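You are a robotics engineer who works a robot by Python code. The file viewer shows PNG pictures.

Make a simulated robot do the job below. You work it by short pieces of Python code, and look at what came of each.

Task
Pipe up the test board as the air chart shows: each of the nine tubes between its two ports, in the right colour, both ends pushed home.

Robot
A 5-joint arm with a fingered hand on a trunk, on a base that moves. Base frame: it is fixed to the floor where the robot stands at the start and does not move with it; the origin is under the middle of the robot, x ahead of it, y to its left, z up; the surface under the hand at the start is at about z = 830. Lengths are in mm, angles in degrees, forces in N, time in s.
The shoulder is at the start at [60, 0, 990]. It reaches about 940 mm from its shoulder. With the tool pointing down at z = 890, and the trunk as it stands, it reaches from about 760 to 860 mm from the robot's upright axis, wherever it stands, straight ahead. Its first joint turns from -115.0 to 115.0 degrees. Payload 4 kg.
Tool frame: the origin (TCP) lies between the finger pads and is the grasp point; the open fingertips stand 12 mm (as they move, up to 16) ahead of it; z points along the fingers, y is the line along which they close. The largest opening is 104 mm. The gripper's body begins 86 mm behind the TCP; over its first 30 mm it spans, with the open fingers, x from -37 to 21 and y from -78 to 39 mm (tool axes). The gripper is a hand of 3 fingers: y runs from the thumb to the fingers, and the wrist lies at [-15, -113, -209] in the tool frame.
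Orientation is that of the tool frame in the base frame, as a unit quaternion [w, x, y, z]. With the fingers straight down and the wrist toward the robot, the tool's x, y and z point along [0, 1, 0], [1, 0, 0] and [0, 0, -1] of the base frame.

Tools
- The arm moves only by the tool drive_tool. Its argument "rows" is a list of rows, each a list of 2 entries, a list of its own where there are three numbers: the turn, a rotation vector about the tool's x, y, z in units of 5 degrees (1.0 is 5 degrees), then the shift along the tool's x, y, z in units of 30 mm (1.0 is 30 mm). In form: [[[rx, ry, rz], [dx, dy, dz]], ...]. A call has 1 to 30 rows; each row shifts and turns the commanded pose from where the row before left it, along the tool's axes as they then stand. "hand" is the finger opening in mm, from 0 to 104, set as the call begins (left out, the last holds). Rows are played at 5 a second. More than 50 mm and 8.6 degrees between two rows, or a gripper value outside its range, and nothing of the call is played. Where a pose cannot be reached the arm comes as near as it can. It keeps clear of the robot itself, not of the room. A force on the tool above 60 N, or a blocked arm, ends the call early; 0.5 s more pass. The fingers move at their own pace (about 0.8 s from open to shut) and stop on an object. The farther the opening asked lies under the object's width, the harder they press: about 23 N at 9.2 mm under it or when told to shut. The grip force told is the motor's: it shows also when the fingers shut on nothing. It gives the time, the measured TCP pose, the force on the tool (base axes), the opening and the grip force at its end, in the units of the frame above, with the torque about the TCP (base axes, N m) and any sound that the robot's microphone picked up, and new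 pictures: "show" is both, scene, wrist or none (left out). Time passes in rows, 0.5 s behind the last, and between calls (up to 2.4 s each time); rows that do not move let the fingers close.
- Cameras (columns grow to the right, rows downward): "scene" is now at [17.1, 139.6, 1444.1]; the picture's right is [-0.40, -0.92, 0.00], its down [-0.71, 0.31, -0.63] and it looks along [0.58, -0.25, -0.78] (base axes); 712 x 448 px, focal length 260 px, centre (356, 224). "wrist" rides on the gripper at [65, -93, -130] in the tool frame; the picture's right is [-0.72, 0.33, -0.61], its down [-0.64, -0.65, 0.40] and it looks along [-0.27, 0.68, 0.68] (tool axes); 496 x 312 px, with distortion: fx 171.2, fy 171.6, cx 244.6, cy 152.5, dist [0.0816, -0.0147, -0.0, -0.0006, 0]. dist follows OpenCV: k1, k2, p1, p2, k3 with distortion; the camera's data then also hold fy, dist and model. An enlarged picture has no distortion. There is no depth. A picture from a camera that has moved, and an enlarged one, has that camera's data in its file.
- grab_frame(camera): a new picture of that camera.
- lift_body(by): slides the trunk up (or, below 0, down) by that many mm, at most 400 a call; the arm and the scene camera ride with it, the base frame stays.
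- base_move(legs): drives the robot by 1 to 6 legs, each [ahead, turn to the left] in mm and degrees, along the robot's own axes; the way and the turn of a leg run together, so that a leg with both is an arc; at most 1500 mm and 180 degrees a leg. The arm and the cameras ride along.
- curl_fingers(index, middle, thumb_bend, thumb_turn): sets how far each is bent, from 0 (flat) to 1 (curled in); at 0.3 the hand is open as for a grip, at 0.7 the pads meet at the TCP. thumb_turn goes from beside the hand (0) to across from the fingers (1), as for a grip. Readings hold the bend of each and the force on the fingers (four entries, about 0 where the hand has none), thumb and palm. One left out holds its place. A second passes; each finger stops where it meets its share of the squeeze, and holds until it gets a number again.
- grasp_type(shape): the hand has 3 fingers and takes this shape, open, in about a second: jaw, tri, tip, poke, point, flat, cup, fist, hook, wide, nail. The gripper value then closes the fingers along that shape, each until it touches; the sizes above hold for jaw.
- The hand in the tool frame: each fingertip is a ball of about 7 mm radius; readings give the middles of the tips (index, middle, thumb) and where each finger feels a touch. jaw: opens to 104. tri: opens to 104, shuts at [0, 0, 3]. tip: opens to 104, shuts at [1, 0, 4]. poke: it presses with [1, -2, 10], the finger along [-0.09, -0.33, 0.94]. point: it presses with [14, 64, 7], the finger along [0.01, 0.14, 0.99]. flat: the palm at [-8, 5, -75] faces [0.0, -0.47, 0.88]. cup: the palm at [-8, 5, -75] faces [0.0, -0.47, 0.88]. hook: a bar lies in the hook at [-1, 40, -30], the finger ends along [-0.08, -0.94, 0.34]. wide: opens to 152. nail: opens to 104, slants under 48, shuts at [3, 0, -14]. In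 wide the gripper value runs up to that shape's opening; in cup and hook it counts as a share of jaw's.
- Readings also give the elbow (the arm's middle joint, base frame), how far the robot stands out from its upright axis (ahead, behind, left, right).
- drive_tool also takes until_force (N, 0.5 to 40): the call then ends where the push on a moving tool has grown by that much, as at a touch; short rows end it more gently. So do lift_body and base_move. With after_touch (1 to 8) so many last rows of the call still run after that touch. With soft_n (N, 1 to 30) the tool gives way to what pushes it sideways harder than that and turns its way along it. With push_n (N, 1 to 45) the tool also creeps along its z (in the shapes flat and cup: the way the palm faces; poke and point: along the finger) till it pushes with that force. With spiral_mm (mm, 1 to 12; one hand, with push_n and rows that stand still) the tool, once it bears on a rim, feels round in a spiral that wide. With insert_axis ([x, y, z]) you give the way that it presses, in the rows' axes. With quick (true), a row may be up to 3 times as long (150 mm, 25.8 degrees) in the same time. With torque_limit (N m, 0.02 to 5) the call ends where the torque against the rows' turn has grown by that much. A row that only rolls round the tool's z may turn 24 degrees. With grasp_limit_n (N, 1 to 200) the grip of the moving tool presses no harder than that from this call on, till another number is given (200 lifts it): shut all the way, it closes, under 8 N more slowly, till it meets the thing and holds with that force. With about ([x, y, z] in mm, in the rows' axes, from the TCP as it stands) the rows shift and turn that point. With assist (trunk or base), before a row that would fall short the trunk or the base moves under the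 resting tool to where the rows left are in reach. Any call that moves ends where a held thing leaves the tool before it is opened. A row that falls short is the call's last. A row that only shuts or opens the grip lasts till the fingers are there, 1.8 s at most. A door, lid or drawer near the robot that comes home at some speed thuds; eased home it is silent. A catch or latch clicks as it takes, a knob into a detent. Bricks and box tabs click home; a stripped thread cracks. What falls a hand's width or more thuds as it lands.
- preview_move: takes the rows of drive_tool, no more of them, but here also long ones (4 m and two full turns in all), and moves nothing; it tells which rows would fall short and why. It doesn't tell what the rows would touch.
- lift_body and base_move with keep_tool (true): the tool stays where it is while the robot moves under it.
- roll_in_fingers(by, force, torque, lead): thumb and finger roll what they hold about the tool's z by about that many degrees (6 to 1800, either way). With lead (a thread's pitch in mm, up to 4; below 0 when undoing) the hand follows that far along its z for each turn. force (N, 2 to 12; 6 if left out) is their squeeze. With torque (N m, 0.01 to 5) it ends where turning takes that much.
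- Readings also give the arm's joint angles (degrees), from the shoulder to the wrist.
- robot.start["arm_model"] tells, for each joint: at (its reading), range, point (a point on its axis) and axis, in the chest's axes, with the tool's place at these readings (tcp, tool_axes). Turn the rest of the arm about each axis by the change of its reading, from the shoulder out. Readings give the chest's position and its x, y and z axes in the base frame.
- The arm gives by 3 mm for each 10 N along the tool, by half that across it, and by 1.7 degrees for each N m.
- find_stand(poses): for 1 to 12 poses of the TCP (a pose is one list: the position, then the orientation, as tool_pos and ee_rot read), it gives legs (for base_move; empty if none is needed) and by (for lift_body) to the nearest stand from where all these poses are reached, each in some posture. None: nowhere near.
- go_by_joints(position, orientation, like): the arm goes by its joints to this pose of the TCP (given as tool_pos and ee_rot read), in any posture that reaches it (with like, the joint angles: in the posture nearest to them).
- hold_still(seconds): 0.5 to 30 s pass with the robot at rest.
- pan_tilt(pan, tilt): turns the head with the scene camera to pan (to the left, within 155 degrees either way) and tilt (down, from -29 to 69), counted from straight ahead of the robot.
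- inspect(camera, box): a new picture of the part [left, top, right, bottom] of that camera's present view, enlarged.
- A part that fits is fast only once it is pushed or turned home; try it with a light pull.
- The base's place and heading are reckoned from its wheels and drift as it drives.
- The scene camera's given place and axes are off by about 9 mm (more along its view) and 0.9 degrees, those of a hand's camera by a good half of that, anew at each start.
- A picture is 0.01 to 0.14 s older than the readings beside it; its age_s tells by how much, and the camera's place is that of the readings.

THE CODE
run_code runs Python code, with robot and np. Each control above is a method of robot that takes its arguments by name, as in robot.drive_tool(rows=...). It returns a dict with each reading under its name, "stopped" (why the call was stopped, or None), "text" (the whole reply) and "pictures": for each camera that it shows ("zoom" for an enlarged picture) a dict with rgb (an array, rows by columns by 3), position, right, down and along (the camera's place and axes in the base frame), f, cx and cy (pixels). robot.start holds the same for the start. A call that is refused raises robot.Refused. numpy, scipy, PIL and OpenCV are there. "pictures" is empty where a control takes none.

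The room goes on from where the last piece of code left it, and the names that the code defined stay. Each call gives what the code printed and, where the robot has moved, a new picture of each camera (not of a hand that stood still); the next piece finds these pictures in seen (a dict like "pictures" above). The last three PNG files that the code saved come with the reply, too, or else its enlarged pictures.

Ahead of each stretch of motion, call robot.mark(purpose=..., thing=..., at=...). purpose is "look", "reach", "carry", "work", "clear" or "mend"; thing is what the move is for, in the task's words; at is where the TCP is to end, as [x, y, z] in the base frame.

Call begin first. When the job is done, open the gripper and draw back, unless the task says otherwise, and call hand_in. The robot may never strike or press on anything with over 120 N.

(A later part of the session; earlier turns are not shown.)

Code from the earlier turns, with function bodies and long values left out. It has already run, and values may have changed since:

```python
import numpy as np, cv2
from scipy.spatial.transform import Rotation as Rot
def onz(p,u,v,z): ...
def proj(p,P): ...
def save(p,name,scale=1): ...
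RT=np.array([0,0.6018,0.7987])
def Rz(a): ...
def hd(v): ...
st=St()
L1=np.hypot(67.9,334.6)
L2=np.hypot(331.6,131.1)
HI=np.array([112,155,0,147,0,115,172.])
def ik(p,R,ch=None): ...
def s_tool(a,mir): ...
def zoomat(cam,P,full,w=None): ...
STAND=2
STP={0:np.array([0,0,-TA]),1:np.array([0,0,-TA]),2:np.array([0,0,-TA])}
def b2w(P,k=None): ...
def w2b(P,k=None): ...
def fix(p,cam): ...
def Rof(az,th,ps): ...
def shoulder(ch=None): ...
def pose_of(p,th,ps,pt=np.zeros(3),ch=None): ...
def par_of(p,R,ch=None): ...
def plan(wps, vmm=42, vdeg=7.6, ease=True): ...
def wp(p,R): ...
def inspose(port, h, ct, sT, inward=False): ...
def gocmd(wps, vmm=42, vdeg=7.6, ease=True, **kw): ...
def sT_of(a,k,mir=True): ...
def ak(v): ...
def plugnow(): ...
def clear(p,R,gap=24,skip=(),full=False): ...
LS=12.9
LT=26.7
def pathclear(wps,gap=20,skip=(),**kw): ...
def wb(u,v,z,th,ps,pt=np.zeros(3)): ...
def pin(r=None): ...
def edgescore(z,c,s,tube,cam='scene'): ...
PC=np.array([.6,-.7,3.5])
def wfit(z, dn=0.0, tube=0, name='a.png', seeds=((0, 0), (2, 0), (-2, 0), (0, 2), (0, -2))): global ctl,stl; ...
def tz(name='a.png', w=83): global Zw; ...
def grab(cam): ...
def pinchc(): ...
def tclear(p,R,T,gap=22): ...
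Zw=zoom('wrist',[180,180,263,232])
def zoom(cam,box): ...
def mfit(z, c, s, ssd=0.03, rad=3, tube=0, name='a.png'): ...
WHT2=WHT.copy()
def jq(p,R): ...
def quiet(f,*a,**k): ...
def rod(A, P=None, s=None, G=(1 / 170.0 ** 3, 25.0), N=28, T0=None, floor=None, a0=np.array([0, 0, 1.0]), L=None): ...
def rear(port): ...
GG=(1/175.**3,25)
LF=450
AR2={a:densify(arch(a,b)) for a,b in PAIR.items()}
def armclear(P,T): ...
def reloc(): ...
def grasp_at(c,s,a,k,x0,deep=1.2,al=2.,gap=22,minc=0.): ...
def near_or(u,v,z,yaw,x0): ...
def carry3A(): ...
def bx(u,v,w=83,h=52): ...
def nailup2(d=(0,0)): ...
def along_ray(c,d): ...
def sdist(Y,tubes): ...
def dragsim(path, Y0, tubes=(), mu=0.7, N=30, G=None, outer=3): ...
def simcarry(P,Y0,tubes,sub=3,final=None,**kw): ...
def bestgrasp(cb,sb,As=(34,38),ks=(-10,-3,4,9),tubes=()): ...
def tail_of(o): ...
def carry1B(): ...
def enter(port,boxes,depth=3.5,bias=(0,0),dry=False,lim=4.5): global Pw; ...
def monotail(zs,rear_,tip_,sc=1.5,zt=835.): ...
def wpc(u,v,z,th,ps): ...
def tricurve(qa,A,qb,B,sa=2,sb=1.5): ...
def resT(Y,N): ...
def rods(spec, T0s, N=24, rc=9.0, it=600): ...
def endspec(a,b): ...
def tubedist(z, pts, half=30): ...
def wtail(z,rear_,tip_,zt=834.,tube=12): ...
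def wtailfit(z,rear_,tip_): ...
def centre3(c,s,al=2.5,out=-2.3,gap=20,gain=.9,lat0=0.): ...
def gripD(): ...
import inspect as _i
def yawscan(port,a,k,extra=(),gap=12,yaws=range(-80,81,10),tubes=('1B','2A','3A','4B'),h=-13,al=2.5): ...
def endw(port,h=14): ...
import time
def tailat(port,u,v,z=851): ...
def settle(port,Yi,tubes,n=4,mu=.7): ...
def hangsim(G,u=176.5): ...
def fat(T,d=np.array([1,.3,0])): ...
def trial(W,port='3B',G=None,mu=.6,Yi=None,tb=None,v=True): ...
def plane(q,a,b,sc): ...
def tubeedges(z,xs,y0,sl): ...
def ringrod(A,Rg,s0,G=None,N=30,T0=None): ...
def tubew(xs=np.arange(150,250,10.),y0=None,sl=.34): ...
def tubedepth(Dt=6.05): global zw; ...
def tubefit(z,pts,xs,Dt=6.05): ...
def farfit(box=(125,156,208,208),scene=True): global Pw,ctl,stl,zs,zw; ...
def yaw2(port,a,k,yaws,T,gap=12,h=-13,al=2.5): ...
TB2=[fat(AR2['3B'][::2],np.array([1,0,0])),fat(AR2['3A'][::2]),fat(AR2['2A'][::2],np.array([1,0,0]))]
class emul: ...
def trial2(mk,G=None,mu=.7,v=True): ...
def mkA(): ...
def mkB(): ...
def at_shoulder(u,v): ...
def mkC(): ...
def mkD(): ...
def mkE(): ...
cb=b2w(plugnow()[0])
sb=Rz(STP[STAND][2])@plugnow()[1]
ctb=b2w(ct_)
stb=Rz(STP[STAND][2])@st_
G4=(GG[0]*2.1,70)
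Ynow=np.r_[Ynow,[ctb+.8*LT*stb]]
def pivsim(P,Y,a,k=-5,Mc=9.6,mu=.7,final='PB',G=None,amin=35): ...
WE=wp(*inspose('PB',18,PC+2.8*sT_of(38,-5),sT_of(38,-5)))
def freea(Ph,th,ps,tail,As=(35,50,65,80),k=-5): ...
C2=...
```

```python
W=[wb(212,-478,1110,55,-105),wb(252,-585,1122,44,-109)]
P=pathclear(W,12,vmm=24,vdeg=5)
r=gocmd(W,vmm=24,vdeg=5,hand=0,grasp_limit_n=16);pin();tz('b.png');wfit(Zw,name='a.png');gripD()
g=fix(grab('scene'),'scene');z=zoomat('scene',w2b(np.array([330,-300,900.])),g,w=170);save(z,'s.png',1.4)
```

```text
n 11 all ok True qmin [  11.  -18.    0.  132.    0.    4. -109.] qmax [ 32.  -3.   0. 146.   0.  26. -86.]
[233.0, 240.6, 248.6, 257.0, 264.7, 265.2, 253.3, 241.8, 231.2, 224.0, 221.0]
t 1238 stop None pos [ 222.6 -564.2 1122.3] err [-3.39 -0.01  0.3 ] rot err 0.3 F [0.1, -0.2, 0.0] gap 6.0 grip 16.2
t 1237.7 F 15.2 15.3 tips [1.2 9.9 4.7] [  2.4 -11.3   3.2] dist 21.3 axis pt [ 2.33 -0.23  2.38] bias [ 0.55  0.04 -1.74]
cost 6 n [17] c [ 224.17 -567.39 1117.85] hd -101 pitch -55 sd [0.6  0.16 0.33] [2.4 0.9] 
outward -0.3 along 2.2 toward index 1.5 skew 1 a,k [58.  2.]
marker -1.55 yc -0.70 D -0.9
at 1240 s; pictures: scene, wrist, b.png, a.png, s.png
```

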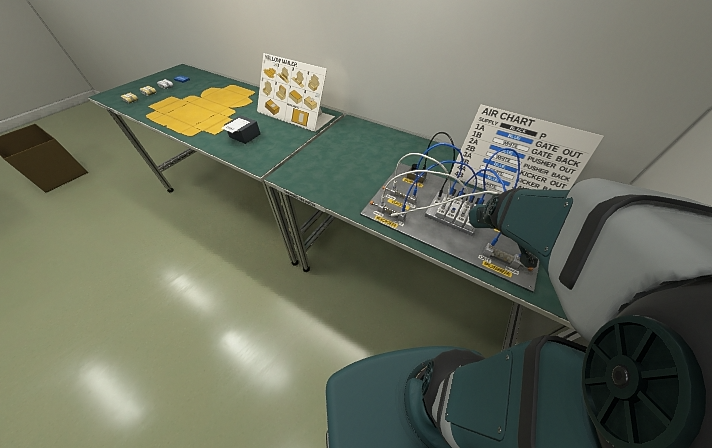

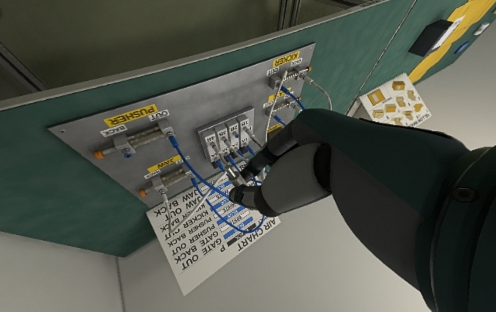

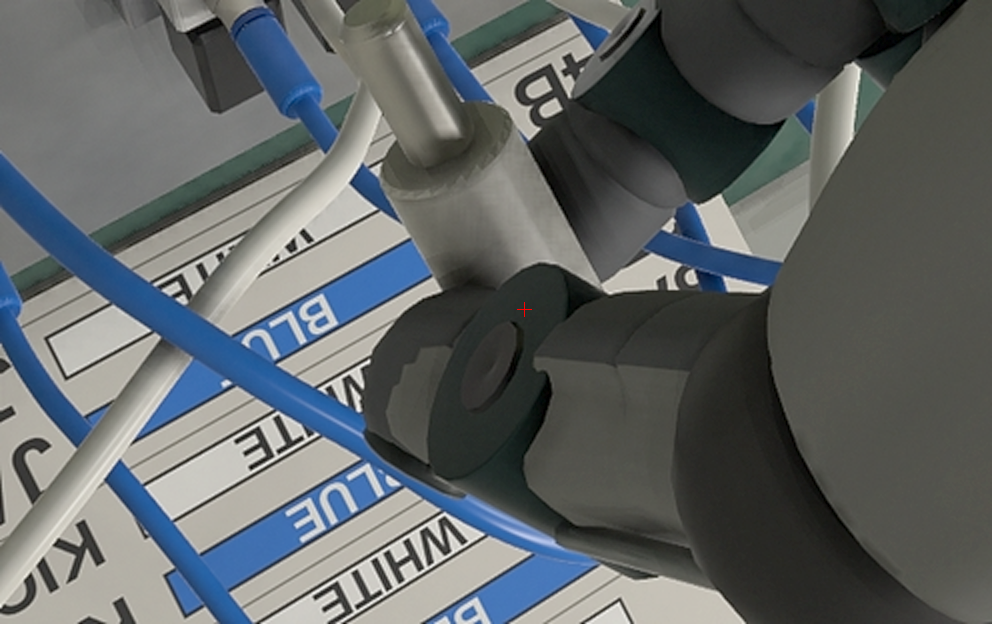

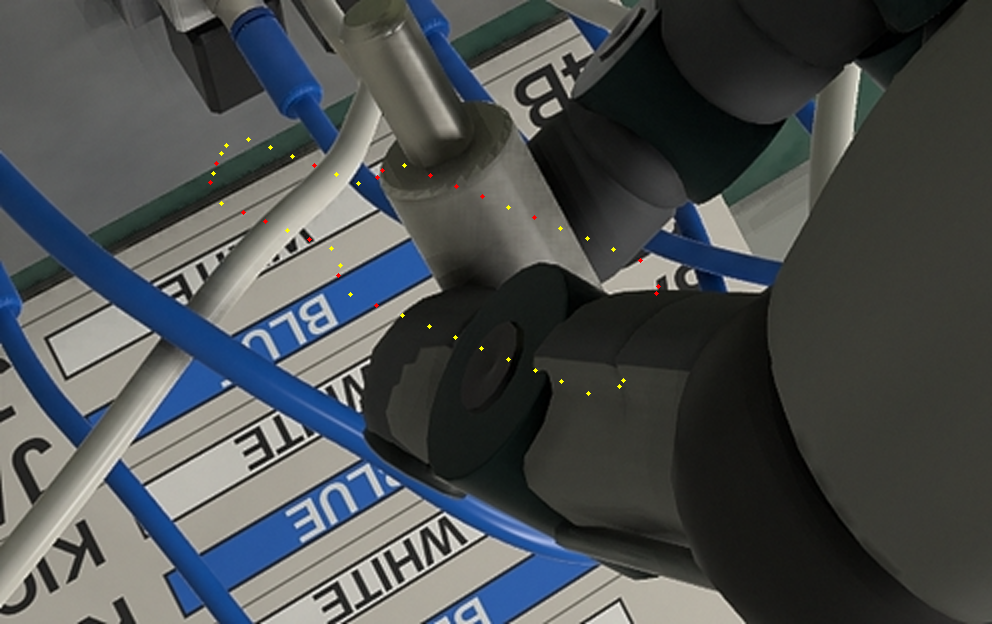

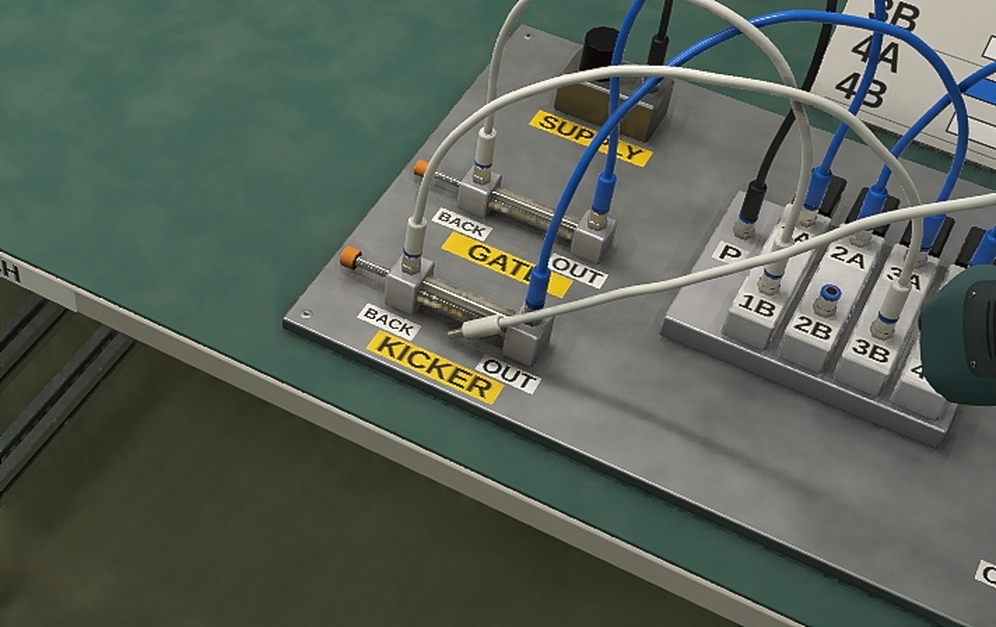

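```python
best=None
for a_ in (100,110,120,130):
    sT=sT_of(a_,-3,True)
    try: c_,s_=quiet(mfit,Zw,pinchc()+2.5*(st.R@sT),st.R@sT,ssd=.1,name=None,rad=1.5)
    except Exception as e: continue
    sc=edgescore(Zw,c_,s_,0,'wrist')
    if best is None or sc>best[0]: best=(sc,c_,s_)
ctl=st.R.T@(best[1]-st.p);stl=st.R.T@best[2];wfit(Zw,name='a.png',seeds=((0,0),));Rb=Rz(STP[STAND][2]);print((Rb@st.R).round(2),RT)
g=fix(grab('scene'),'scene');zt=zoomat('scene',w2b(np.array([345,-290,850.])),g);save(zt,'s.png',1.5)
cb=b2w(plugnow()[0]);sb=Rb@plugnow()[1];print(cb,hd(-sb),np.degrees(np.arcsin(-sb[2])))
```

```text
cost 16 n [32] c [ 219.03 -566.99 1117.95] hd -172 pitch -16 sd [0.84 0.18 0.48] [0.6 1.9] 
outward 0.0 along 5.7 toward index 0.4 skew -11 a,k [123.  -6.]
[[-0.61  0.15  0.78]
 [-0.41  0.79 -0.46]
 [-0.68 -0.6  -0.42]] [0.  0.6 0.8]
[ 245.18 -588.11 1117.95] 10.136508608360247 16.436517856604294
at 1243 s; pictures: a.png, s.png
```

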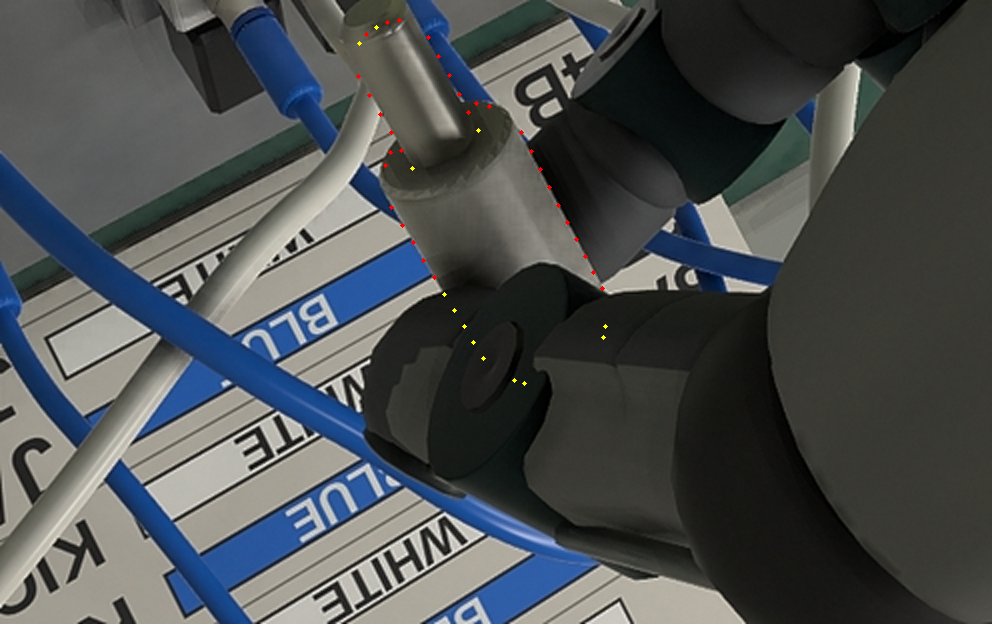

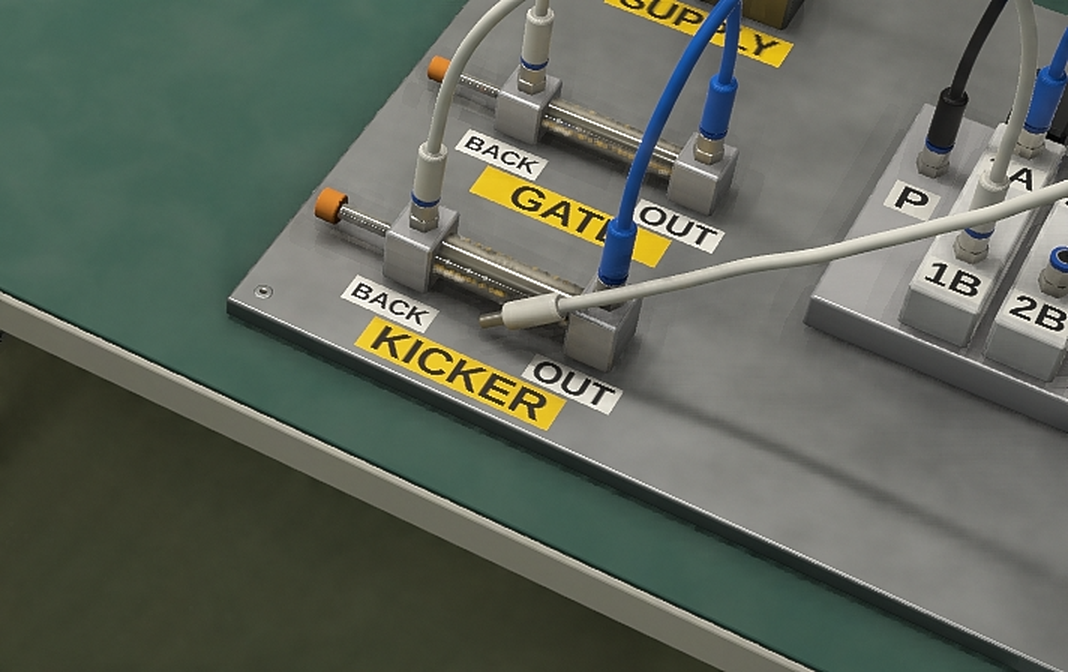

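```python
ct_,st_=monotail(zt,(560,307),(482,321),zt=844.) if False else (None,None)
q=fix(zt,'scene');print('tail tip',b2w(onz(q,482/1.5,321/1.5,844.)))
def mom(Ph,th,ps,a,tail,T0=None,k=-5,N=16):
    p,R=pose_of(w2b(np.array(Ph,float)),th,ps);Rb=Rz(STP[STAND][2]);sT=sT_of(a,k,True);A=b2w(p+R@(PC+2.8*sT-LS*sT));a0=-Rb@R@sT;tail=np.array(tail,float);d=(tail-A)/np.linalg.norm(tail-A)
    if T0 is None: T0=np.tile(d,(N+1,1))+np.linspace(1,0,N+1)[:,None]**3*(a0-d)+np.linspace(.3,-.3,N+1)[:,None]*[0,0,1]
    Y,T,M=rod(A,tail,G=G4,a0=a0,N=N,T0=T0);ax=np.cross(a0,T[0]);M0=ax/np.linalg.norm(ax)*np.arccos(np.clip(a0@T[0],-1,1))*2/(LF/N)*1000;return M0@(Rb@R[:,1]),np.linalg.norm(M0),Y,T
print('now',mom(b2w(st.p),*par_of(st.p,st.R),120,(343,-285,858))[:2])
H=(315,-690,1100);TL_=(330,-375,858);t0=time.time()
PS=(-170,-150,-130,-110,-90,-70)
for a in (120,90,60):
    print('a',a,'   ps',PS)
    for th in (45,60,75,90,105,120):
        row=[]
        for ps in PS:
            p,R=pose_of(w2b(np.array(H,float)),th,ps);ok=ik(p,R)[2];m,Mt,_,_=mom(H,th,ps,a,TL_);row.append('%4.0f|%2.0f%s'%(m,Mt,' ' if ok else 'x'))
        print('   th',th,*row)
print(time.time()-t0)
for th in (45,60,75,90,105,120): print(th,[(round(clear(*pose_of(w2b(np.array(H,float)),th,ps),12)[0]),tclear(*pose_of(w2b(np.array(H,float)),th,ps),AR2['2A'],12)[0]) for ps in PS],jq(*pose_of(w2b(np.array(H,float)),th,-130)))
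```

```text
tail tip [ 348.79 -263.49  844.  ]
now (np.float64(8.52672216639132), np.float64(18.86313263279314))
a 120    ps (-170, -150, -130, -110, -90, -70)
   th 45    3|13     3|15     3|18     5|23    10|30    20|36 
   th 60    6|12     5|13     5|16     6|20     9|26    17|31 
   th 75    8|11     7|12     6|13     6|17     8|22    13|27 
   th 90    9|11     7|10     6|11     5|14     6|18     9|23 
   th 105   10|11     8| 9     6| 8     4|11     3|15     5|20 
   th 120   11|11     8| 8     5| 6     2| 8     1|12     1|18 
a 90    ps (-170, -150, -130, -110, -90, -70)
   th 45    6|15     6|15     5|16     3|21     2|28     6|37 
   th 60    9|15     9|14     7|15     6|19     6|25     9|33 
   th 75   12|15    11|14     9|14     8|17     7|22     9|29 
   th 90   14|15    12|13    10|13     8|15     7|19     8|25 
   th 105   15|15    13|13    10|12     8|12     7|16     6|21 
   th 120   15|15    13|13    10|10     8|10     5|13     4|18 
a 60    ps (-170, -150, -130, -110, -90, -70)
   th 45   -3|15    -6|15     5|14     2|16    -3|22    -9|30 
   th 60   -0|15    -3|16     8|15     5|17     2|22    -2|29 
   th 75    3|15    13|15    11|15     8|17     5|21     2|27 
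   th 90    6|15    14|15    12|15    10|16     8|19     5|24 
   th 105    9|15    15|15    13|14    11|15     9|17     6|21 
   th 120   14|15    15|15    14|14    12|13     9|14     6|18 
7.413238286972046
45 [(170, 110), (167, 105), (168, 100), (171, 94), (176, 89), (180, 88)] (True, [46, -1, 137, -1, -130])
60 [(177, 113), (175, 109), (174, 105), (174, 98), (176, 90), (178, 85)] (True, [46, 2, 126, 22, -130])
75 [(182, 115), (180, 113), (178, 108), (176, 99), (176, 90), (176, 82)] (True, [46, 8, 114, 43, -130])
90 [(184, 117), (183, 115), (181, 111), (179, 99), (176, 89), (175, 79)] (True, [46, 17, 100, 63, -130])
105 [(187, 116), (186, 118), (185, 112), (182, 98), (178, 86), (173, 75)] (True, [46, 27, 86, 82, -130])
120 [(187, 114), (189, 118), (188, 112), (185, 97), (180, 78), (171, 64)] (True, [46, 38, 71, 101, -130])
at 1243 s; pictures: none, as the robot has not moved
```

```python
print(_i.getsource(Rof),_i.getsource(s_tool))
for th,ps in ((105,-170),(90,-90),(49,-49),(120,-125)):
    p,R=pose_of(w2b(np.array(H,float)),th,ps);print(th,ps,'x y z',(Rb@R).T.round(2).tolist());m,Mt,Y,T=mom(H,th,ps,90,TL_);print(m,Y[::4].round().tolist(),T[0].round(2),(-Rb@R@sT_of(90,-5)).round(2))
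```

```text
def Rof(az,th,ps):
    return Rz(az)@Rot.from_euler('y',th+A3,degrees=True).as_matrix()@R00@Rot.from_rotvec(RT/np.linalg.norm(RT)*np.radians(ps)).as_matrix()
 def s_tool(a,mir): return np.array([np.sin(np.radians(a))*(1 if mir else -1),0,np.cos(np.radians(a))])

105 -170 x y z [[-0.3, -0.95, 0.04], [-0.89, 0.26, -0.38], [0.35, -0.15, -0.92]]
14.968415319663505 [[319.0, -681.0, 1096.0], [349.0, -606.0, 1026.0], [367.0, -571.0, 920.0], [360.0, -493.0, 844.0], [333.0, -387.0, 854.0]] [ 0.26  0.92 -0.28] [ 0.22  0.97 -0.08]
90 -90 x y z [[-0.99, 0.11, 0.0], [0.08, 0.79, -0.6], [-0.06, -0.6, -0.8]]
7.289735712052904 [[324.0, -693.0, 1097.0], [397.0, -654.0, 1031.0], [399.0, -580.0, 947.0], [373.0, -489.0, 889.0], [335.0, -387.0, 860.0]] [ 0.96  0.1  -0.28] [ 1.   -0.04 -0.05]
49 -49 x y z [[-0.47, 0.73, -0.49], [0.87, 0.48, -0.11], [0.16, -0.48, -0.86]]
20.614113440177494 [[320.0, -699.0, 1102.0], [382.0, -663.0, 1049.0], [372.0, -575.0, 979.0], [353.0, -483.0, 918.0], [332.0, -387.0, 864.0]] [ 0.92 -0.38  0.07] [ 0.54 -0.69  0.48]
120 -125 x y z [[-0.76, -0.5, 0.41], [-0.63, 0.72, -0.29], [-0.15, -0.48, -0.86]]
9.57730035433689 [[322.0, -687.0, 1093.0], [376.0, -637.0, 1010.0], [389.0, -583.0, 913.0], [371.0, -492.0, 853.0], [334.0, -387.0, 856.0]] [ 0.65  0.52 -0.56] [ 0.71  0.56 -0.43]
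at 1243 s; pictures: none, as the robot has not moved
```

```python
import time
from PIL import Image
r=robot.grab_frame(camera='scene');Image.fromarray(r['pictures']['scene']['rgb']).resize((1424,896),Image.LANCZOS).save('a.png')
r=robot.grab_frame(camera='wrist');Image.fromarray(r['pictures']['wrist']['rgb']).resize((1488,936),Image.LANCZOS).save('b.png')
print(r['text'])
```

```text
taken
at 1246 s; pictures: a.png, b.png
```

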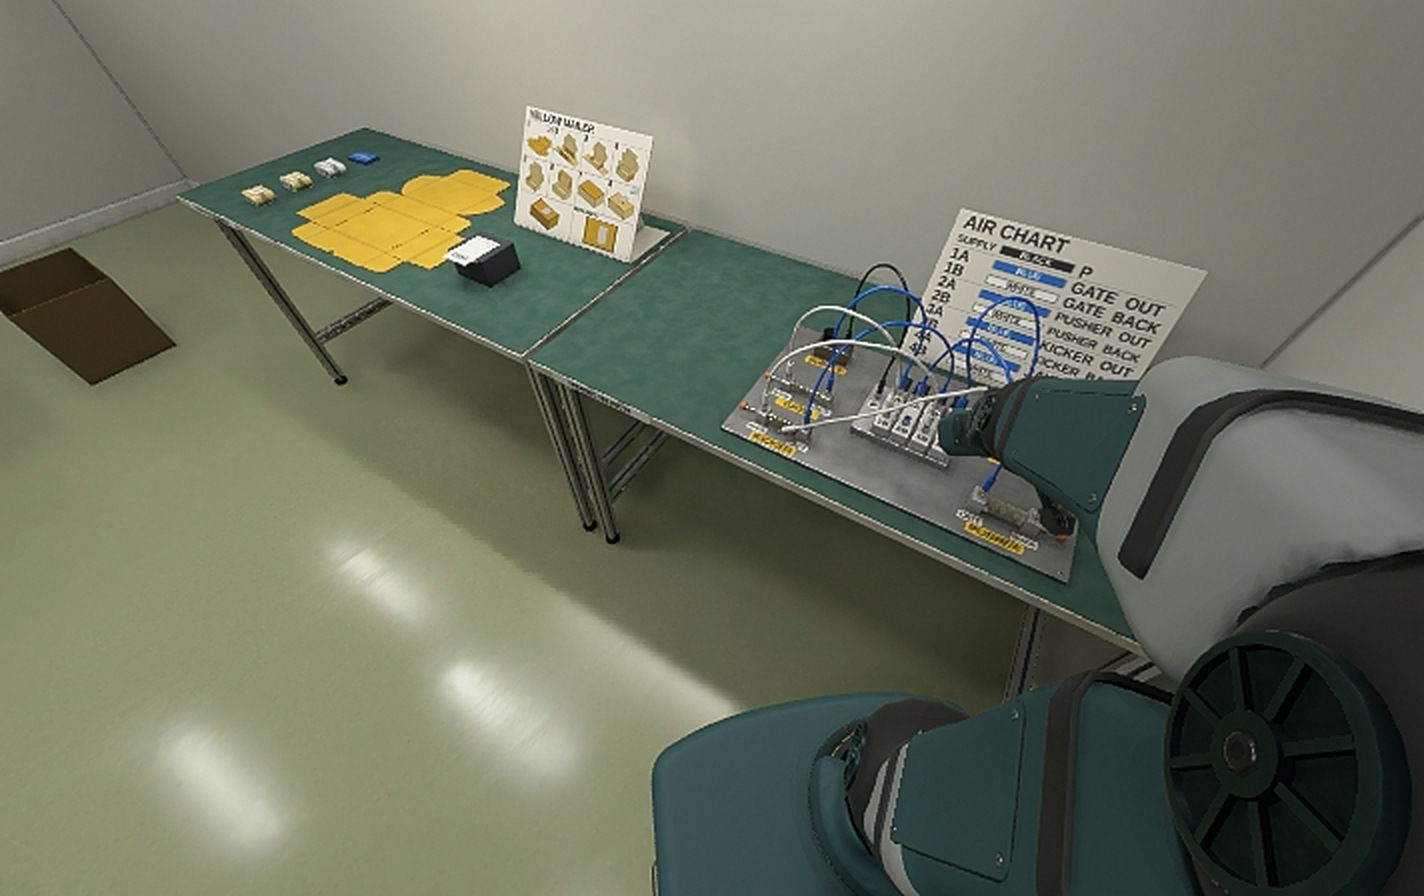

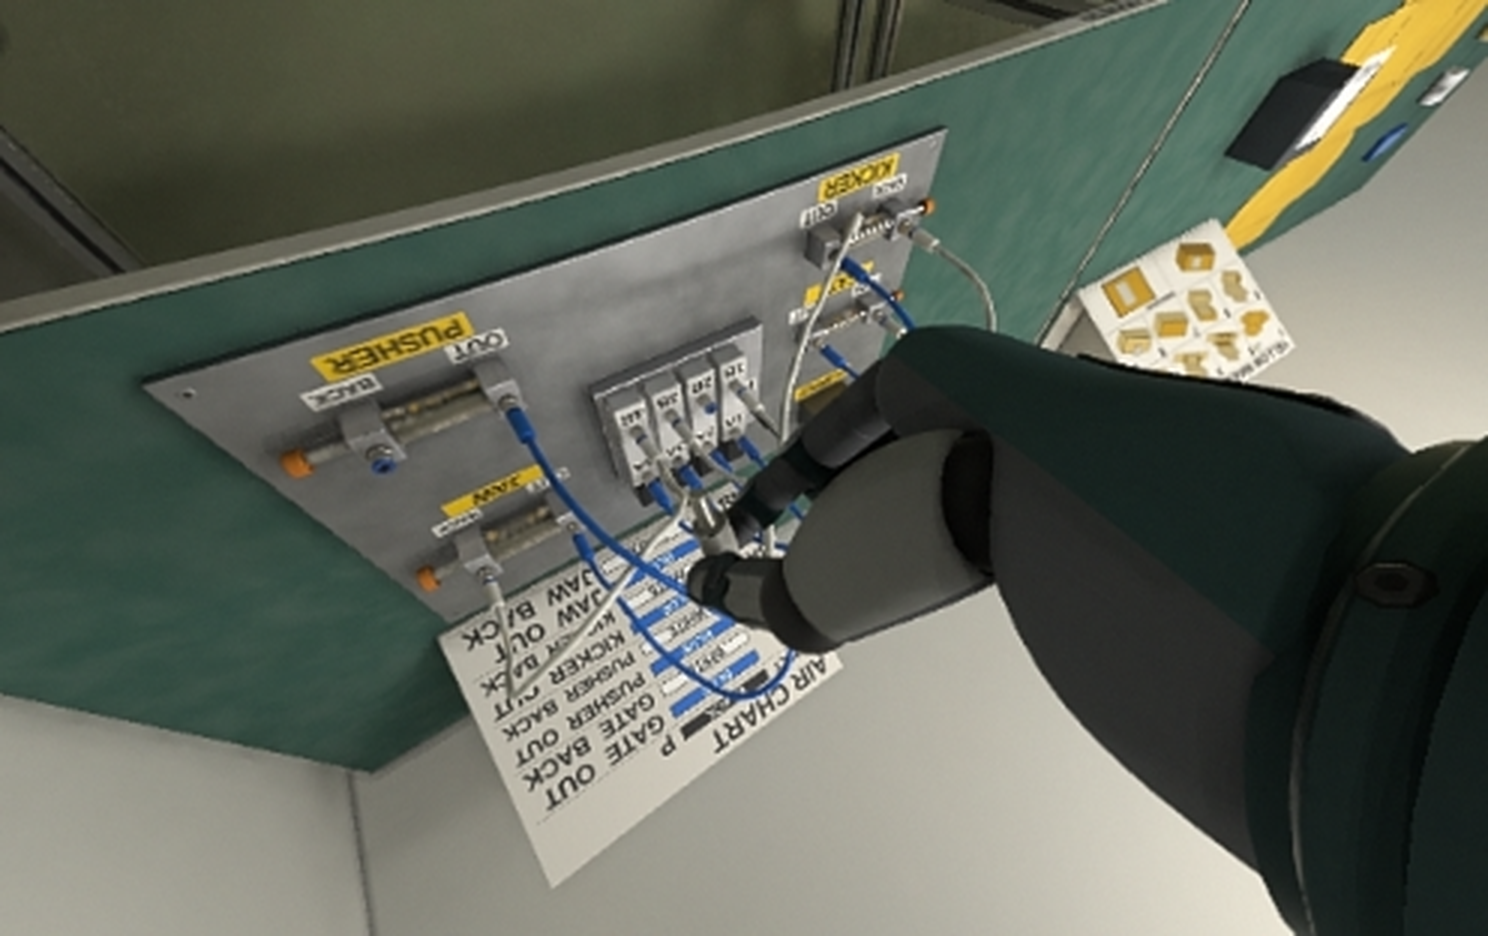

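```python
print(st.p,st.R,par_of(st.p,st.R),b2w(st.p),jq(st.p,st.R))
```

```text
[ 222.6 -564.2 1122.3] [[-0.63  0.18  0.76]
 [-0.38  0.78 -0.5 ]
 [-0.68 -0.6  -0.42]] (np.float64(44.067902614518005), np.float64(-108.67673221030803)) [ 248.61 -585.16 1122.3 ] (True, [32, -16, 146, 5, -109])
at 1246 s; pictures: none, as the robot has not moved
```

```python
tail=np.array([349,-275,847.])
import itertools
for Ph in [(330,-640,1050),(330,-690,960)]:
  print(Ph)
  for th in (-30,-15,0,15,30):
    row=[]
    for ps in (-170,-140,-110,-80,-50,-20,10):
        p,R=pose_of(w2b(np.array(Ph,float)),th,ps);ok,q=jq(p,R)
        if not ok: row.append('   --   ');continue
        ms=[mom(Ph,th,ps,a,tail,N=12)[0] for a in (110,45)]
        row.append('%3.0f/%3.0f%s'%(ms[0],ms[1],' ' if clear(p,R,12)[0]>10 else 'c'))
    print(th,row)
```

```text
(330, -640, 1050)
-30 ['   --   ', '   --   ', '   --   ', '   --   ', '   --   ', '   --   ', '   --   ']
-15 ['   --   ', '   --   ', '-18/-15 ', '-22/-22 ', ' 19/-36 ', ' 68/-48 ', ' 33/-27 ']
0 [' -6/ -5 ', ' -6/-10 ', '   --   ', '   --   ', '   --   ', '   --   ', '   --   ']
15 ['   --   ', '   --   ', '   --   ', '   --   ', ' 39/-36 ', ' 68/-59 ', '   --   ']
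30 ['   --   ', ' -0/ -7 ', ' -2/-10 ', '  4/-14 ', ' 35/-32 ', ' 63/-61 ', ' 42/-25 ']
(330, -690, 960)
-30 ['   --   ', '   --   ', '   --   ', '   --   ', '   --   ', '   --   ', '   --   ']
-15 ['   --   ', '   --   ', '   --   ', '   --   ', '   --   ', '   --   ', '   --   ']
0 [' -9/ -2 ', ' -9/ -8 ', '-17/-13 ', '-25/-18 ', '-11/-35 ', '101/-57 ', ' 56/-51 ']
15 [' -6/ -0 ', ' -7/ -7 ', '-14/-12 ', '-19/-17 ', '  3/-35 ', ' 95/-60 ', ' 59/-52 ']
30 [' -3/  1 ', ' -5/ -5 ', '-11/ -9 ', '-14/-13 ', ' 11/-34 ', ' 88/-62 ', ' 62/-56 ']
at 1246 s; pictures: none, as the robot has not moved
```

```python
print(Ynow.shape,Ynow[[0,5,10,20,30,-2,-1]].round())
print(len(TB2),[np.array(t).shape for t in TB2] if isinstance(TB2,(list,tuple)) else TB2.shape)
print(ak(stl))
```

```text
(31, 3) [[ 213. -438. 1077.]
 [ 272. -387. 1076.]
 [ 313. -340. 1027.]
 [ 353. -239.  909.]
 [ 374.  -96.  837.]
 [ 371. -116.  843.]
 [ 374.  -96.  837.]]
3 [(240, 3), (240, 3), (240, 3)]
(np.float64(122.92750071694367), np.float64(-5.716951100720531))
at 1246 s; pictures: none, as the robot has not moved
```

```python
Rb=Rz(STP[STAND][2]);sT=sT_of(122,-5,True);A_=b2w(st.p+st.R@(PC+2.8*sT-LS*sT));a0_=-Rb@st.R@sT
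tail=np.array([352,-288,847.]);d=(tail-A_)/np.linalg.norm(tail-A_);N=36
T0=np.tile(d,(N+1,1))+np.linspace(1,0,N+1)[:,None]**3*(a0_-d)+np.linspace(.3,-.3,N+1)[:,None]*[0,0,1]
Yr,Tr,Mr=rod(A_,tail,G=G4,a0=a0_,N=N,T0=T0)
Ynow,M_=dragsim([(A_,a0_)]*2,Yr,TB2,mu=.9,N=36,G=G4)[-1]
print(Ynow[::4].round(),Ynow[-1].round(),M_,M_@(Rb@st.R[:,1]))
def drawY(z,cam,Ys,name,sc=2):
    q=fix(z,cam);im=cv2.resize(z['rgb'],None,fx=sc,fy=sc,interpolation=cv2.INTER_CUBIC)
    for Y,col in Ys:
        for P in Y:
            u=(np.array(proj(q,w2b(P)))+.5)*sc-.5
            if np.all(np.abs(u)<5000): cv2.circle(im,(int(u[0]),int(u[1])),2,col,-1)
    save(dict(rgb=im),name,1)
zs=zoom('scene',[350,130,530,243]);drawY(zs,'scene',[(Ynow,(255,0,0))],'a.png')
zw=zoom('wrist',[170,50,370,176]);drawY(zw,'wrist',[(Ynow,(255,0,0))],'b.png',2.5)
```

```text
[[ 260. -586. 1124.]
 [ 307. -572. 1120.]
 [ 342. -553. 1091.]
 [ 364. -531. 1051.]
 [ 375. -506. 1009.]
 [ 380. -478.  968.]
 [ 379. -445.  931.]
 [ 375. -407.  899.]
 [ 367. -365.  873.]
 [ 358. -320.  854.]] [ 352. -288.  842.] [-4.54 17.    4.59] 9.91722241228925
at 1249 s; pictures: a.png, b.png
```

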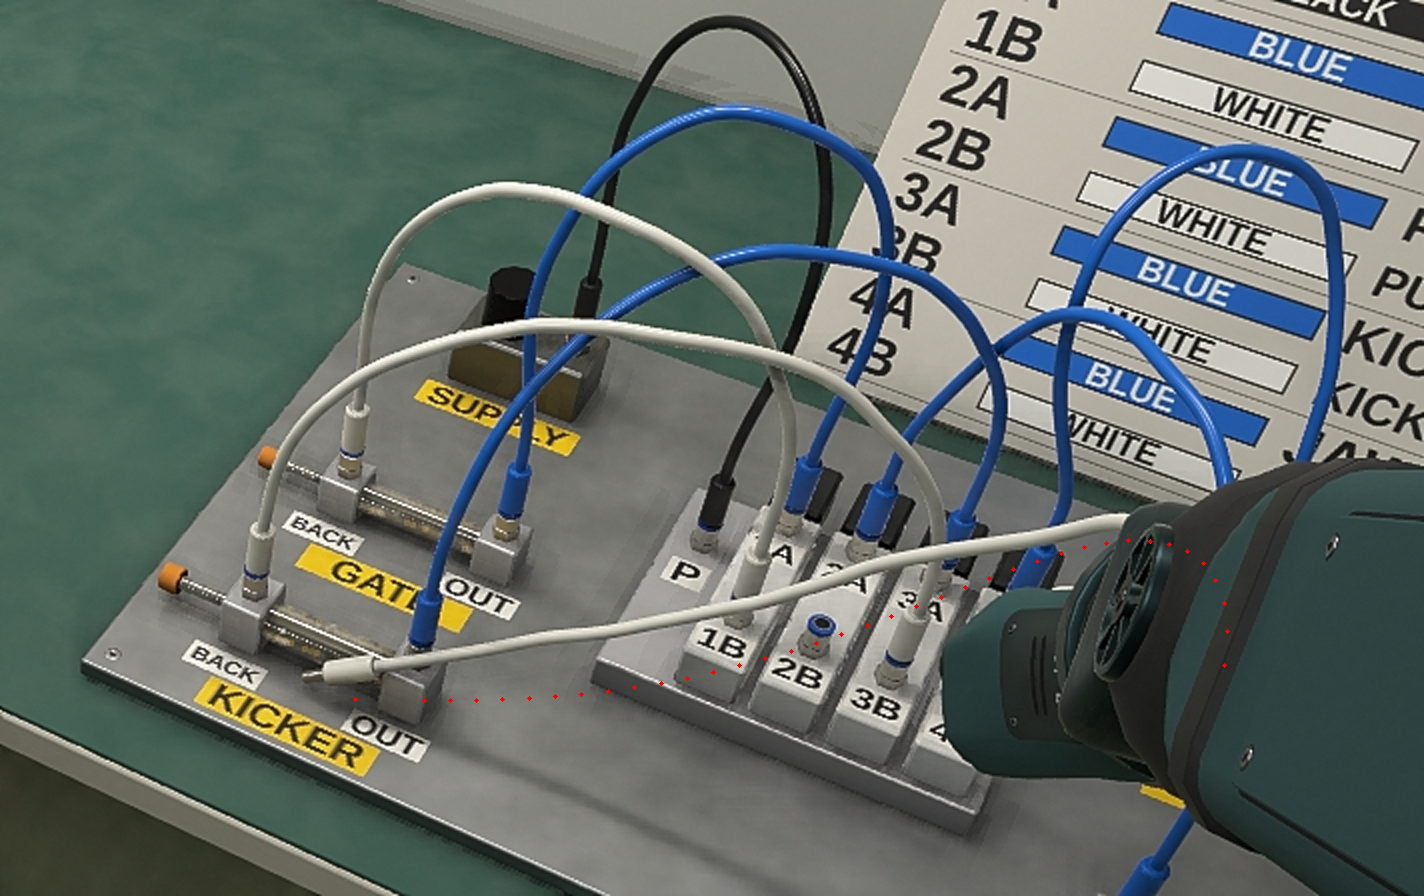

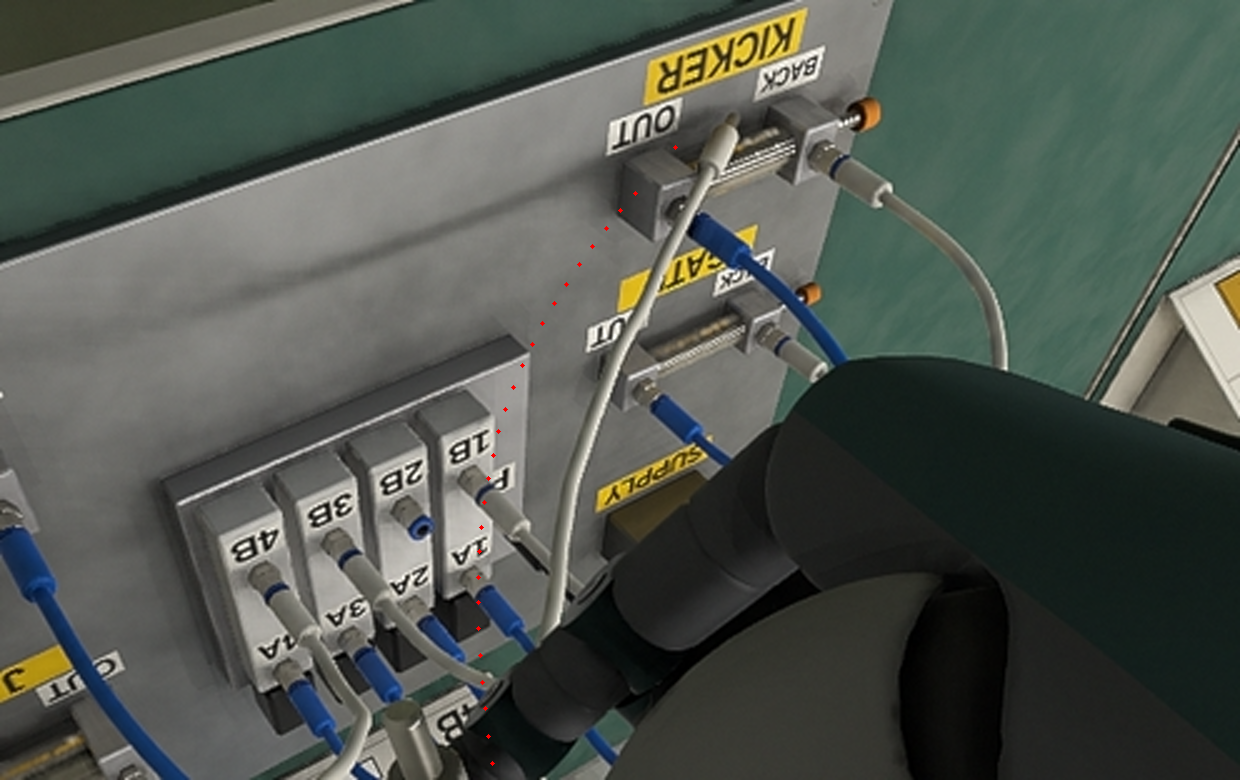

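```python
def insw(port,h,a,k=-5):
    sT=sT_of(a,k,True);return wp(*inspose(port,h,PC+2.8*sT,sT))
for a in (25,30,35,40,45,55,65):
    w=insw('PB',14,a);p,R=pose_of(w[:3],w[3],w[4]);print(a,b2w(w[:3]).round(),w[3:].round(),jq(p,R),clear(p,R,12,('PB',)),[tclear(p,R,AR2[n],12) for n in ('2A','4A')],tclear(p,R,WHT2,12))
t0=time.time()
W=[wpc(290,-660,1050,30,-105),wpc(320,-780,980,25,-90),wpc(345,-760,970,30,-72),insw('PB',30,40)]
P=pathclear(W,12)
o=pivsim(P,Ynow,122,G=G4,amin=20);print([round(x[2]) for x in o]);print([round(x[1]) for x in o]);print(time.time()-t0)
```

```text
25 [ 376. -710.  938.] [ 42. -34.] (True, [50, 30, 124, -22, -34]) (56.9, [0.0, -17.0, 10.0]) [(37, [-3.0, 26.0, -82.0]), (143, [3.0, 40.0, -31.0])] (35, [-3.0, 26.0, -82.0])
30 [ 376. -710.  938.] [ 40. -40.] (True, [50, 30, 125, -26, -40]) (57.2, [0.0, -17.0, 10.0]) [(29, [-3.0, 26.0, -82.0]), (145, [3.0, 40.0, -31.0])] (40, [-3.0, 26.0, -82.0])
35 [ 376. -709.  938.] [ 37. -46.] (True, [49, 31, 127, -31, -46]) (57.5, [0.0, -17.0, 10.0]) [(23, [-3.0, 26.0, -82.0]), (146, [3.0, 40.0, -31.0])] (45, [-3.0, 26.0, -82.0])
40 [ 375. -709.  938.] [ 34. -50.] (True, [49, 32, 129, -36, -50]) (54.8, [3.0, 40.0, -31.0]) [(18, [6.0, 35.0, -72.0]), (149, [3.0, 40.0, -31.0])] (51, [-12.0, 33.0, -72.0])
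45 [ 375. -709.  938.] [ 31. -55.] (True, [49, 33, 130, -42, -55]) (50.4, [3.0, 40.0, -31.0]) [(14, [6.0, 35.0, -72.0]), (151, [3.0, 40.0, -31.0])] (56, [-12.0, 33.0, -72.0])
55 [ 375. -708.  937.] [ 24. -63.] (True, [48, 36, 132, -55, -63]) (42.0, [4.0, 39.0, -39.0]) [(12, [6.0, 35.0, -72.0]), (155, [3.0, 40.0, -31.0])] (67, [-12.0, 33.0, -72.0])
65 [ 374. -708.  937.] [ 16. -70.] (True, [48, 41, 133, -68, -70]) (34.2, [4.0, 38.0, -47.0]) [(12, [5.0, 36.0, -64.0]), (159, [3.0, 40.0, -31.0])] (78, [-11.0, 33.0, -64.0])
n 13 all ok False qmin [  34.  -13.    0.  129.    0.  -53. -109.] qmax [ 56.  29.   0. 151.   0.  -5. -50.]
[202.3, 169.1, 139.6, 119.1, 106.9, 100.5, 88.0, 83.7, 79.5, 71.8, 62.5, 56.4, 51.3]
   [(363, -329, 824, 'a125'), (369, -343, 843, 'a143'), (391, -400, 843, 'a145'), (398, -458, 843, 'a174'), (398, -458, 843, 'a185'), (397, -454, 843, 'a185'), (385, -451, 843, 'a185')]
  end [ 367. -454.  843.] hd 118 p 0 umin 357
[10, 10, 10, 10, 8, 5, 8, 10, 9, 9, 9, 11, 11, 10, 9, 8, 6, 4, 2, -1, -3, -5, -6, -8, -8, -9, 0]
[125, 133, 137, 143, 143, 143, 143, 145, 145, 145, 145, 158, 174, 185, 185, 185, 185, 185, 185, 185, 185, 185, 185, 185, 185, 185, 185]
4.791393041610718
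at 1249 s; pictures: none, as the robot has not moved
```

```python
for H in [(260,-600,1118),(290,-640,1080),(310,-660,1040),(320,-680,1000),(330,-720,1080),(330,-720,1040),(330,-720,1000),(330,-760,1040),(330,-760,1000),(330,-760,960),(360,-740,1080),(360,-740,1120)]:
    s_=''
    for th in (-30,-20,-10,0,10,20,30,40):
        c=''
        for ps in (-160,-120,-80):
            p,R=pose_of(w2b(np.array(H,float)),th,ps,PC);q,_,ok=ik(p,R)
            c+='o' if ok else ('4' if q[3]>HI[3] else '6' if abs(q[5])>115 else '2')
        s_+=' %d:%s'%(th,c)
    print(H,s_)
print(L1,L2,shoulder())
```

```text
(260, -600, 1118)  -30:644 -20:444 -10:444 0:444 10:444 20:444 30:444 40:44o
(290, -640, 1080)  -30:666 -20:664 -10:444 0:444 10:444 20:444 30:444 40:4oo
(310, -660, 1040)  -30:666 -20:666 -10:oo4 0:o44 10:444 20:444 30:44o 40:4oo
(320, -680, 1000)  -30:666 -20:666 -10:6oo 0:ooo 10:oo4 20:44o 30:4oo 40:ooo
(330, -720, 1080)  -30:666 -20:66o -10:ooo 0:oo4 10:444 20:4oo 30:ooo 40:ooo
(330, -720, 1040)  -30:666 -20:666 -10:ooo 0:ooo 10:ooo 20:ooo 30:ooo 40:ooo
(330, -720, 1000)  -30:666 -20:666 -10:ooo 0:ooo 10:ooo 20:ooo 30:ooo 40:ooo
(330, -760, 1040)  -30:666 -20:666 -10:ooo 0:ooo 10:ooo 20:ooo 30:ooo 40:ooo
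(330, -760, 1000)  -30:666 -20:666 -10:ooo 0:ooo 10:ooo 20:ooo 30:ooo 40:ooo
(330, -760, 960)  -30:666 -20:666 -10:ooo 0:ooo 10:ooo 20:ooo 30:ooo 40:ooo
(360, -740, 1080)  -30:666 -20:ooo -10:ooo 0:ooo 10:ooo 20:ooo 30:ooo 40:ooo
(360, -740, 1120)  -30:666 -20:ooo -10:ooo 0:ooo 10:ooo 20:ooo 30:ooo 40:ooo
341.41993204849655 356.5750552127841 [-183.05 -564.97 1149.1 ]
at 1249 s; pictures: none, as the robot has not moved
```

```python
def trial(W,a0=122,Mc=9.6,mu=.7,Y0=None,G=None,amin=20,final='PB'):
    pm,Rm=st.p,st.R;P=plan(W);oks=[ik(*x)[2] for x in P]
    print('n',len(P),'unreach',[i for i,o_ in enumerate(oks) if not o_],'clear',min(clear(p,R,12,('PB',))[0] for p,R in P),'arch',min(min(tclear(p,R,T,12)[0] for T in (AR2['2A'],AR2['4A'],WHT2)) for p,R in P))
    o=quiet(pivsim,P,Ynow if Y0 is None else Y0,a0,G=G or G4,amin=amin,Mc=Mc,mu=mu,final=final)
    print(' a',[round(x[1]) for x in o[1::2]]);print(' m',[round(x[2]) for x in o[1::2]])
    tl=lambda Y:(Y[-2]+(Y[-1]-Y[-2])/np.linalg.norm(Y[-1]-Y[-2])*LS)
    print(' tail',[tuple(tl(x[0]).round().astype(int).tolist()) for x in o[1::6]]);Y=o[-1][0];s_=Y[-1]-Y[-2];s_/=np.linalg.norm(s_);print(' end',tl(Y).round(),'hd %.0f p %.0f'%(hd(s_),np.degrees(np.arcsin(s_[2]))));return P,o
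t0=time.time()
for W in ([wpc(300,-660,1090,45,-135),wpc(340,-725,1080,15,-145),wpc(360,-740,1090,-18,-120),wpc(360,-740,1080,-18,-85),wpc(365,-730,1010,10,-70),insw('PB',30,40)],
          [wpc(300,-660,1080,42,-130),wpc(330,-710,1040,15,-135),wpc(335,-720,1030,-10,-115),wpc(340,-725,1020,-10,-80),wpc(360,-720,990,10,-65),insw('PB',30,40)]):
    P,o=trial(W);print(time.time()-t0)
```

```text
n 28 unreach [] clear 66.0 arch 21
 a [122, 122, 122, 122, 122, 122, 122, 122, 122, 122, 111, 95, 64, 32, 20, 20, 20, 20, 20, 20, 20, 20, 20, 20, 20, 20, 20, 20]
 m [9, 6, 4, 1, -3, -3, -4, -6, -8, -9, -10, -10, -16, -14, -12, -13, -14, -15, -16, -16, -16, -16, -16, -16, -16, -16, -15, -15]
 tail [(357, -312, 848), (369, -338, 848), (386, -379, 848), (395, -398, 852), (383, -393, 846), (382, -393, 842), (381, -393, 843), (379, -391, 842), (378, -386, 842), (379, -380, 842)]
 end [ 380. -378.  842.] hd 47 p -6
6.581764221191406
n 24 unreach [4, 5] clear 66.0 arch 21
 a [122, 122, 122, 122, 122, 122, 122, 122, 122, 122, 122, 122, 122, 122, 122, 138, 170, 185, 185, 185, 185, 185, 185, 185]
 m [9, 5, 3, 0, -1, -2, -4, -6, -7, -7, -7, -4, 0, 3, 7, 16, 16, 9, 8, 6, 2, -2, -3, -4]
 tail [(357, -313, 848), (368, -336, 847), (377, -358, 846), (381, -369, 850), (404, -408, 852), (408, -446, 853), (404, -444, 880), (403, -445, 888)]
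 end [ 380. -461.  848.] hd 139 p -19
11.59316086769104
at 1249 s; pictures: none, as the robot has not moved
```

```python
t0=time.time()
Wa=[wpc(300,-660,1095,45,-135),wpc(335,-730,1100,15,-145),wpc(348,-750,1105,-20,-130),wpc(348,-750,1100,-22,-105)]
for Mc,mu in ((9.6,.7),(11.5,.7),(9.6,1.1),(9.6,.4)):
    P,o=trial(Wa,Mc=Mc,mu=mu,final=None)
print([tuple(np.round(par_of(*x)).astype(int).tolist()) for x in P]);print([jq(*x)[1] for x in P[::3]]);print(time.time()-t0)
P,o=trial(Wa,final=None)
for x in o[9::6]+o[-1:]: print(round(x[1]),x[0][::4].round().astype(int).tolist(),'to 2A %.0f'%np.linalg.norm(x[0][:,None]-AR2['2A'][None],axis=2).min())
print(AR2['2A'][::len(AR2['2A'])//10].round())
```

```text
n 17 unreach [] clear 129.1 arch 73
 a [122, 122, 122, 122, 122, 122, 122, 122, 122, 118, 106, 79, 47, 20, 20, 20, 20]
 m [9, 6, 3, 2, -2, -4, -4, -6, -8, -10, -9, -14, -15, -11, -12, -13, -13]
 tail [(357, -312, 848), (370, -352, 847), (389, -399, 850), (397, -418, 854), (384, -416, 843), (384, -415, 842)]
 end [ 384. -415.  842.] hd 61 p -4
n 17 unreach [] clear 129.1 arch 73
 a [122, 122, 122, 122, 122, 122, 122, 122, 122, 122, 118, 103, 71, 39, 20, 20, 20]
 m [9, 6, 3, 2, -2, -4, -4, -6, -8, -10, -12, -11, -16, -15, -12, -13, -13]
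 tail [(357, -312, 848), (370, -352, 847), (389, -399, 850), (398, -421, 854), (385, -422, 848), (385, -422, 842)]
 end [ 385. -422.  842.] hd 59 p -3
n 17 unreach [] clear 129.1 arch 73
 a [122, 122, 122, 122, 122, 122, 122, 122, 122, 112, 96, 73, 41, 20, 20, 20, 20]
 m [9, 6, 4, -2, -2, -4, -5, -7, -9, -10, -10, -15, -14, -11, -12, -13, -13]
 tail [(357, -312, 847), (364, -331, 845), (385, -393, 851), (391, -412, 853), (378, -412, 842), (378, -411, 842)]
 end [ 377. -411.  842.] hd 63 p -4
n 17 unreach [] clear 129.1 arch 73
 a [122, 122, 122, 122, 122, 122, 122, 122, 122, 122, 109, 87, 55, 23, 20, 20, 20]
 m [9, 7, 4, 2, 0, -1, -3, -5, -7, -9, -10, -13, -15, -12, -12, -13, -13]
 tail [(358, -313, 849), (379, -354, 846), (407, -404, 850), (415, -425, 854), (406, -409, 846), (405, -410, 843)]
 end [ 404. -410.  843.] hd 60 p -6
[(44, -114), (45, -123), (45, -133), (41, -139), (34, -142), (26, -144), (19, -145), (11, -145), (4, -143), (-3, -141), (-10, -139), (-17, -135), (-20, -128), (-21, -121), (-22, -113), (-22, -108), (-22, -105)]
[[34, -14, 146, 3, -114], [45, -1, 142, -10, -139], [50, 12, 147, -50, -145], [51, 32, 143, -88, -141], [52, 44, 135, -110, -128], [51, 44, 136, -111, -108]]
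24.940932750701904
n 17 unreach [] clear 129.1 arch 73
 a [122, 122, 122, 122, 122, 122, 122, 122, 122, 118, 106, 79, 47, 20, 20, 20, 20]
 m [9, 6, 3, 2, -2, -4, -4, -6, -8, -10, -9, -14, -15, -11, -12, -13, -13]
 tail [(357, -312, 848), (370, -352, 847), (389, -399, 850), (397, -418, 854), (384, -416, 843), (384, -415, 842)]
 end [ 384. -415.  842.] hd 61 p -4
122 [[330, -697, 1100], [369, -669, 1098], [393, -635, 1070], [404, -604, 1033], [408, -573, 994], [407, -540, 956], [403, -503, 922], [396, -463, 893], [387, -420, 870], [376, -375, 852]] to 2A 10
122 [[344, -729, 1106], [380, -698, 1116], [408, -663, 1094], [423, -630, 1060], [430, -600, 1021], [430, -569, 981], [426, -536, 944], [418, -500, 910], [408, -461, 881], [396, -419, 857]] to 2A 34
106 [[348, -740, 1111], [368, -700, 1130], [390, -657, 1117], [407, -623, 1085], [417, -593, 1046], [420, -565, 1005], [420, -535, 965], [415, -503, 927], [408, -467, 893], [400, -429, 862]] to 2A 13
20 [[343, -742, 1101], [323, -704, 1076], [309, -674, 1038], [302, -649, 996], [301, -622, 954], [306, -592, 914], [317, -556, 882], [334, -515, 859], [354, -471, 847], [378, -427, 843]] to 2A 75
20 [[342, -742, 1099], [319, -703, 1080], [303, -671, 1045], [296, -643, 1004], [296, -616, 962], [302, -586, 923], [315, -552, 889], [332, -512, 864], [354, -470, 849], [378, -426, 843]] to 2A 81
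20 [[342, -742, 1099], [319, -703, 1080], [303, -671, 1045], [296, -643, 1004], [296, -616, 962], [302, -586, 923], [315, -552, 889], [332, -512, 864], [354, -470, 849], [378, -426, 843]] to 2A 81
[[ 527. -466.  910.]
 [ 526. -467.  958.]
 [ 521. -473. 1006.]
 [ 506. -488. 1048.]
 [ 481. -514. 1079.]
 [ 449. -548. 1089.]
 [ 418. -581. 1075.]
 [ 394. -605. 1042.]
 [ 381. -619.  998.]
 [ 376. -624.  951.]]
at 1249 s; pictures: none, as the robot has not moved
```

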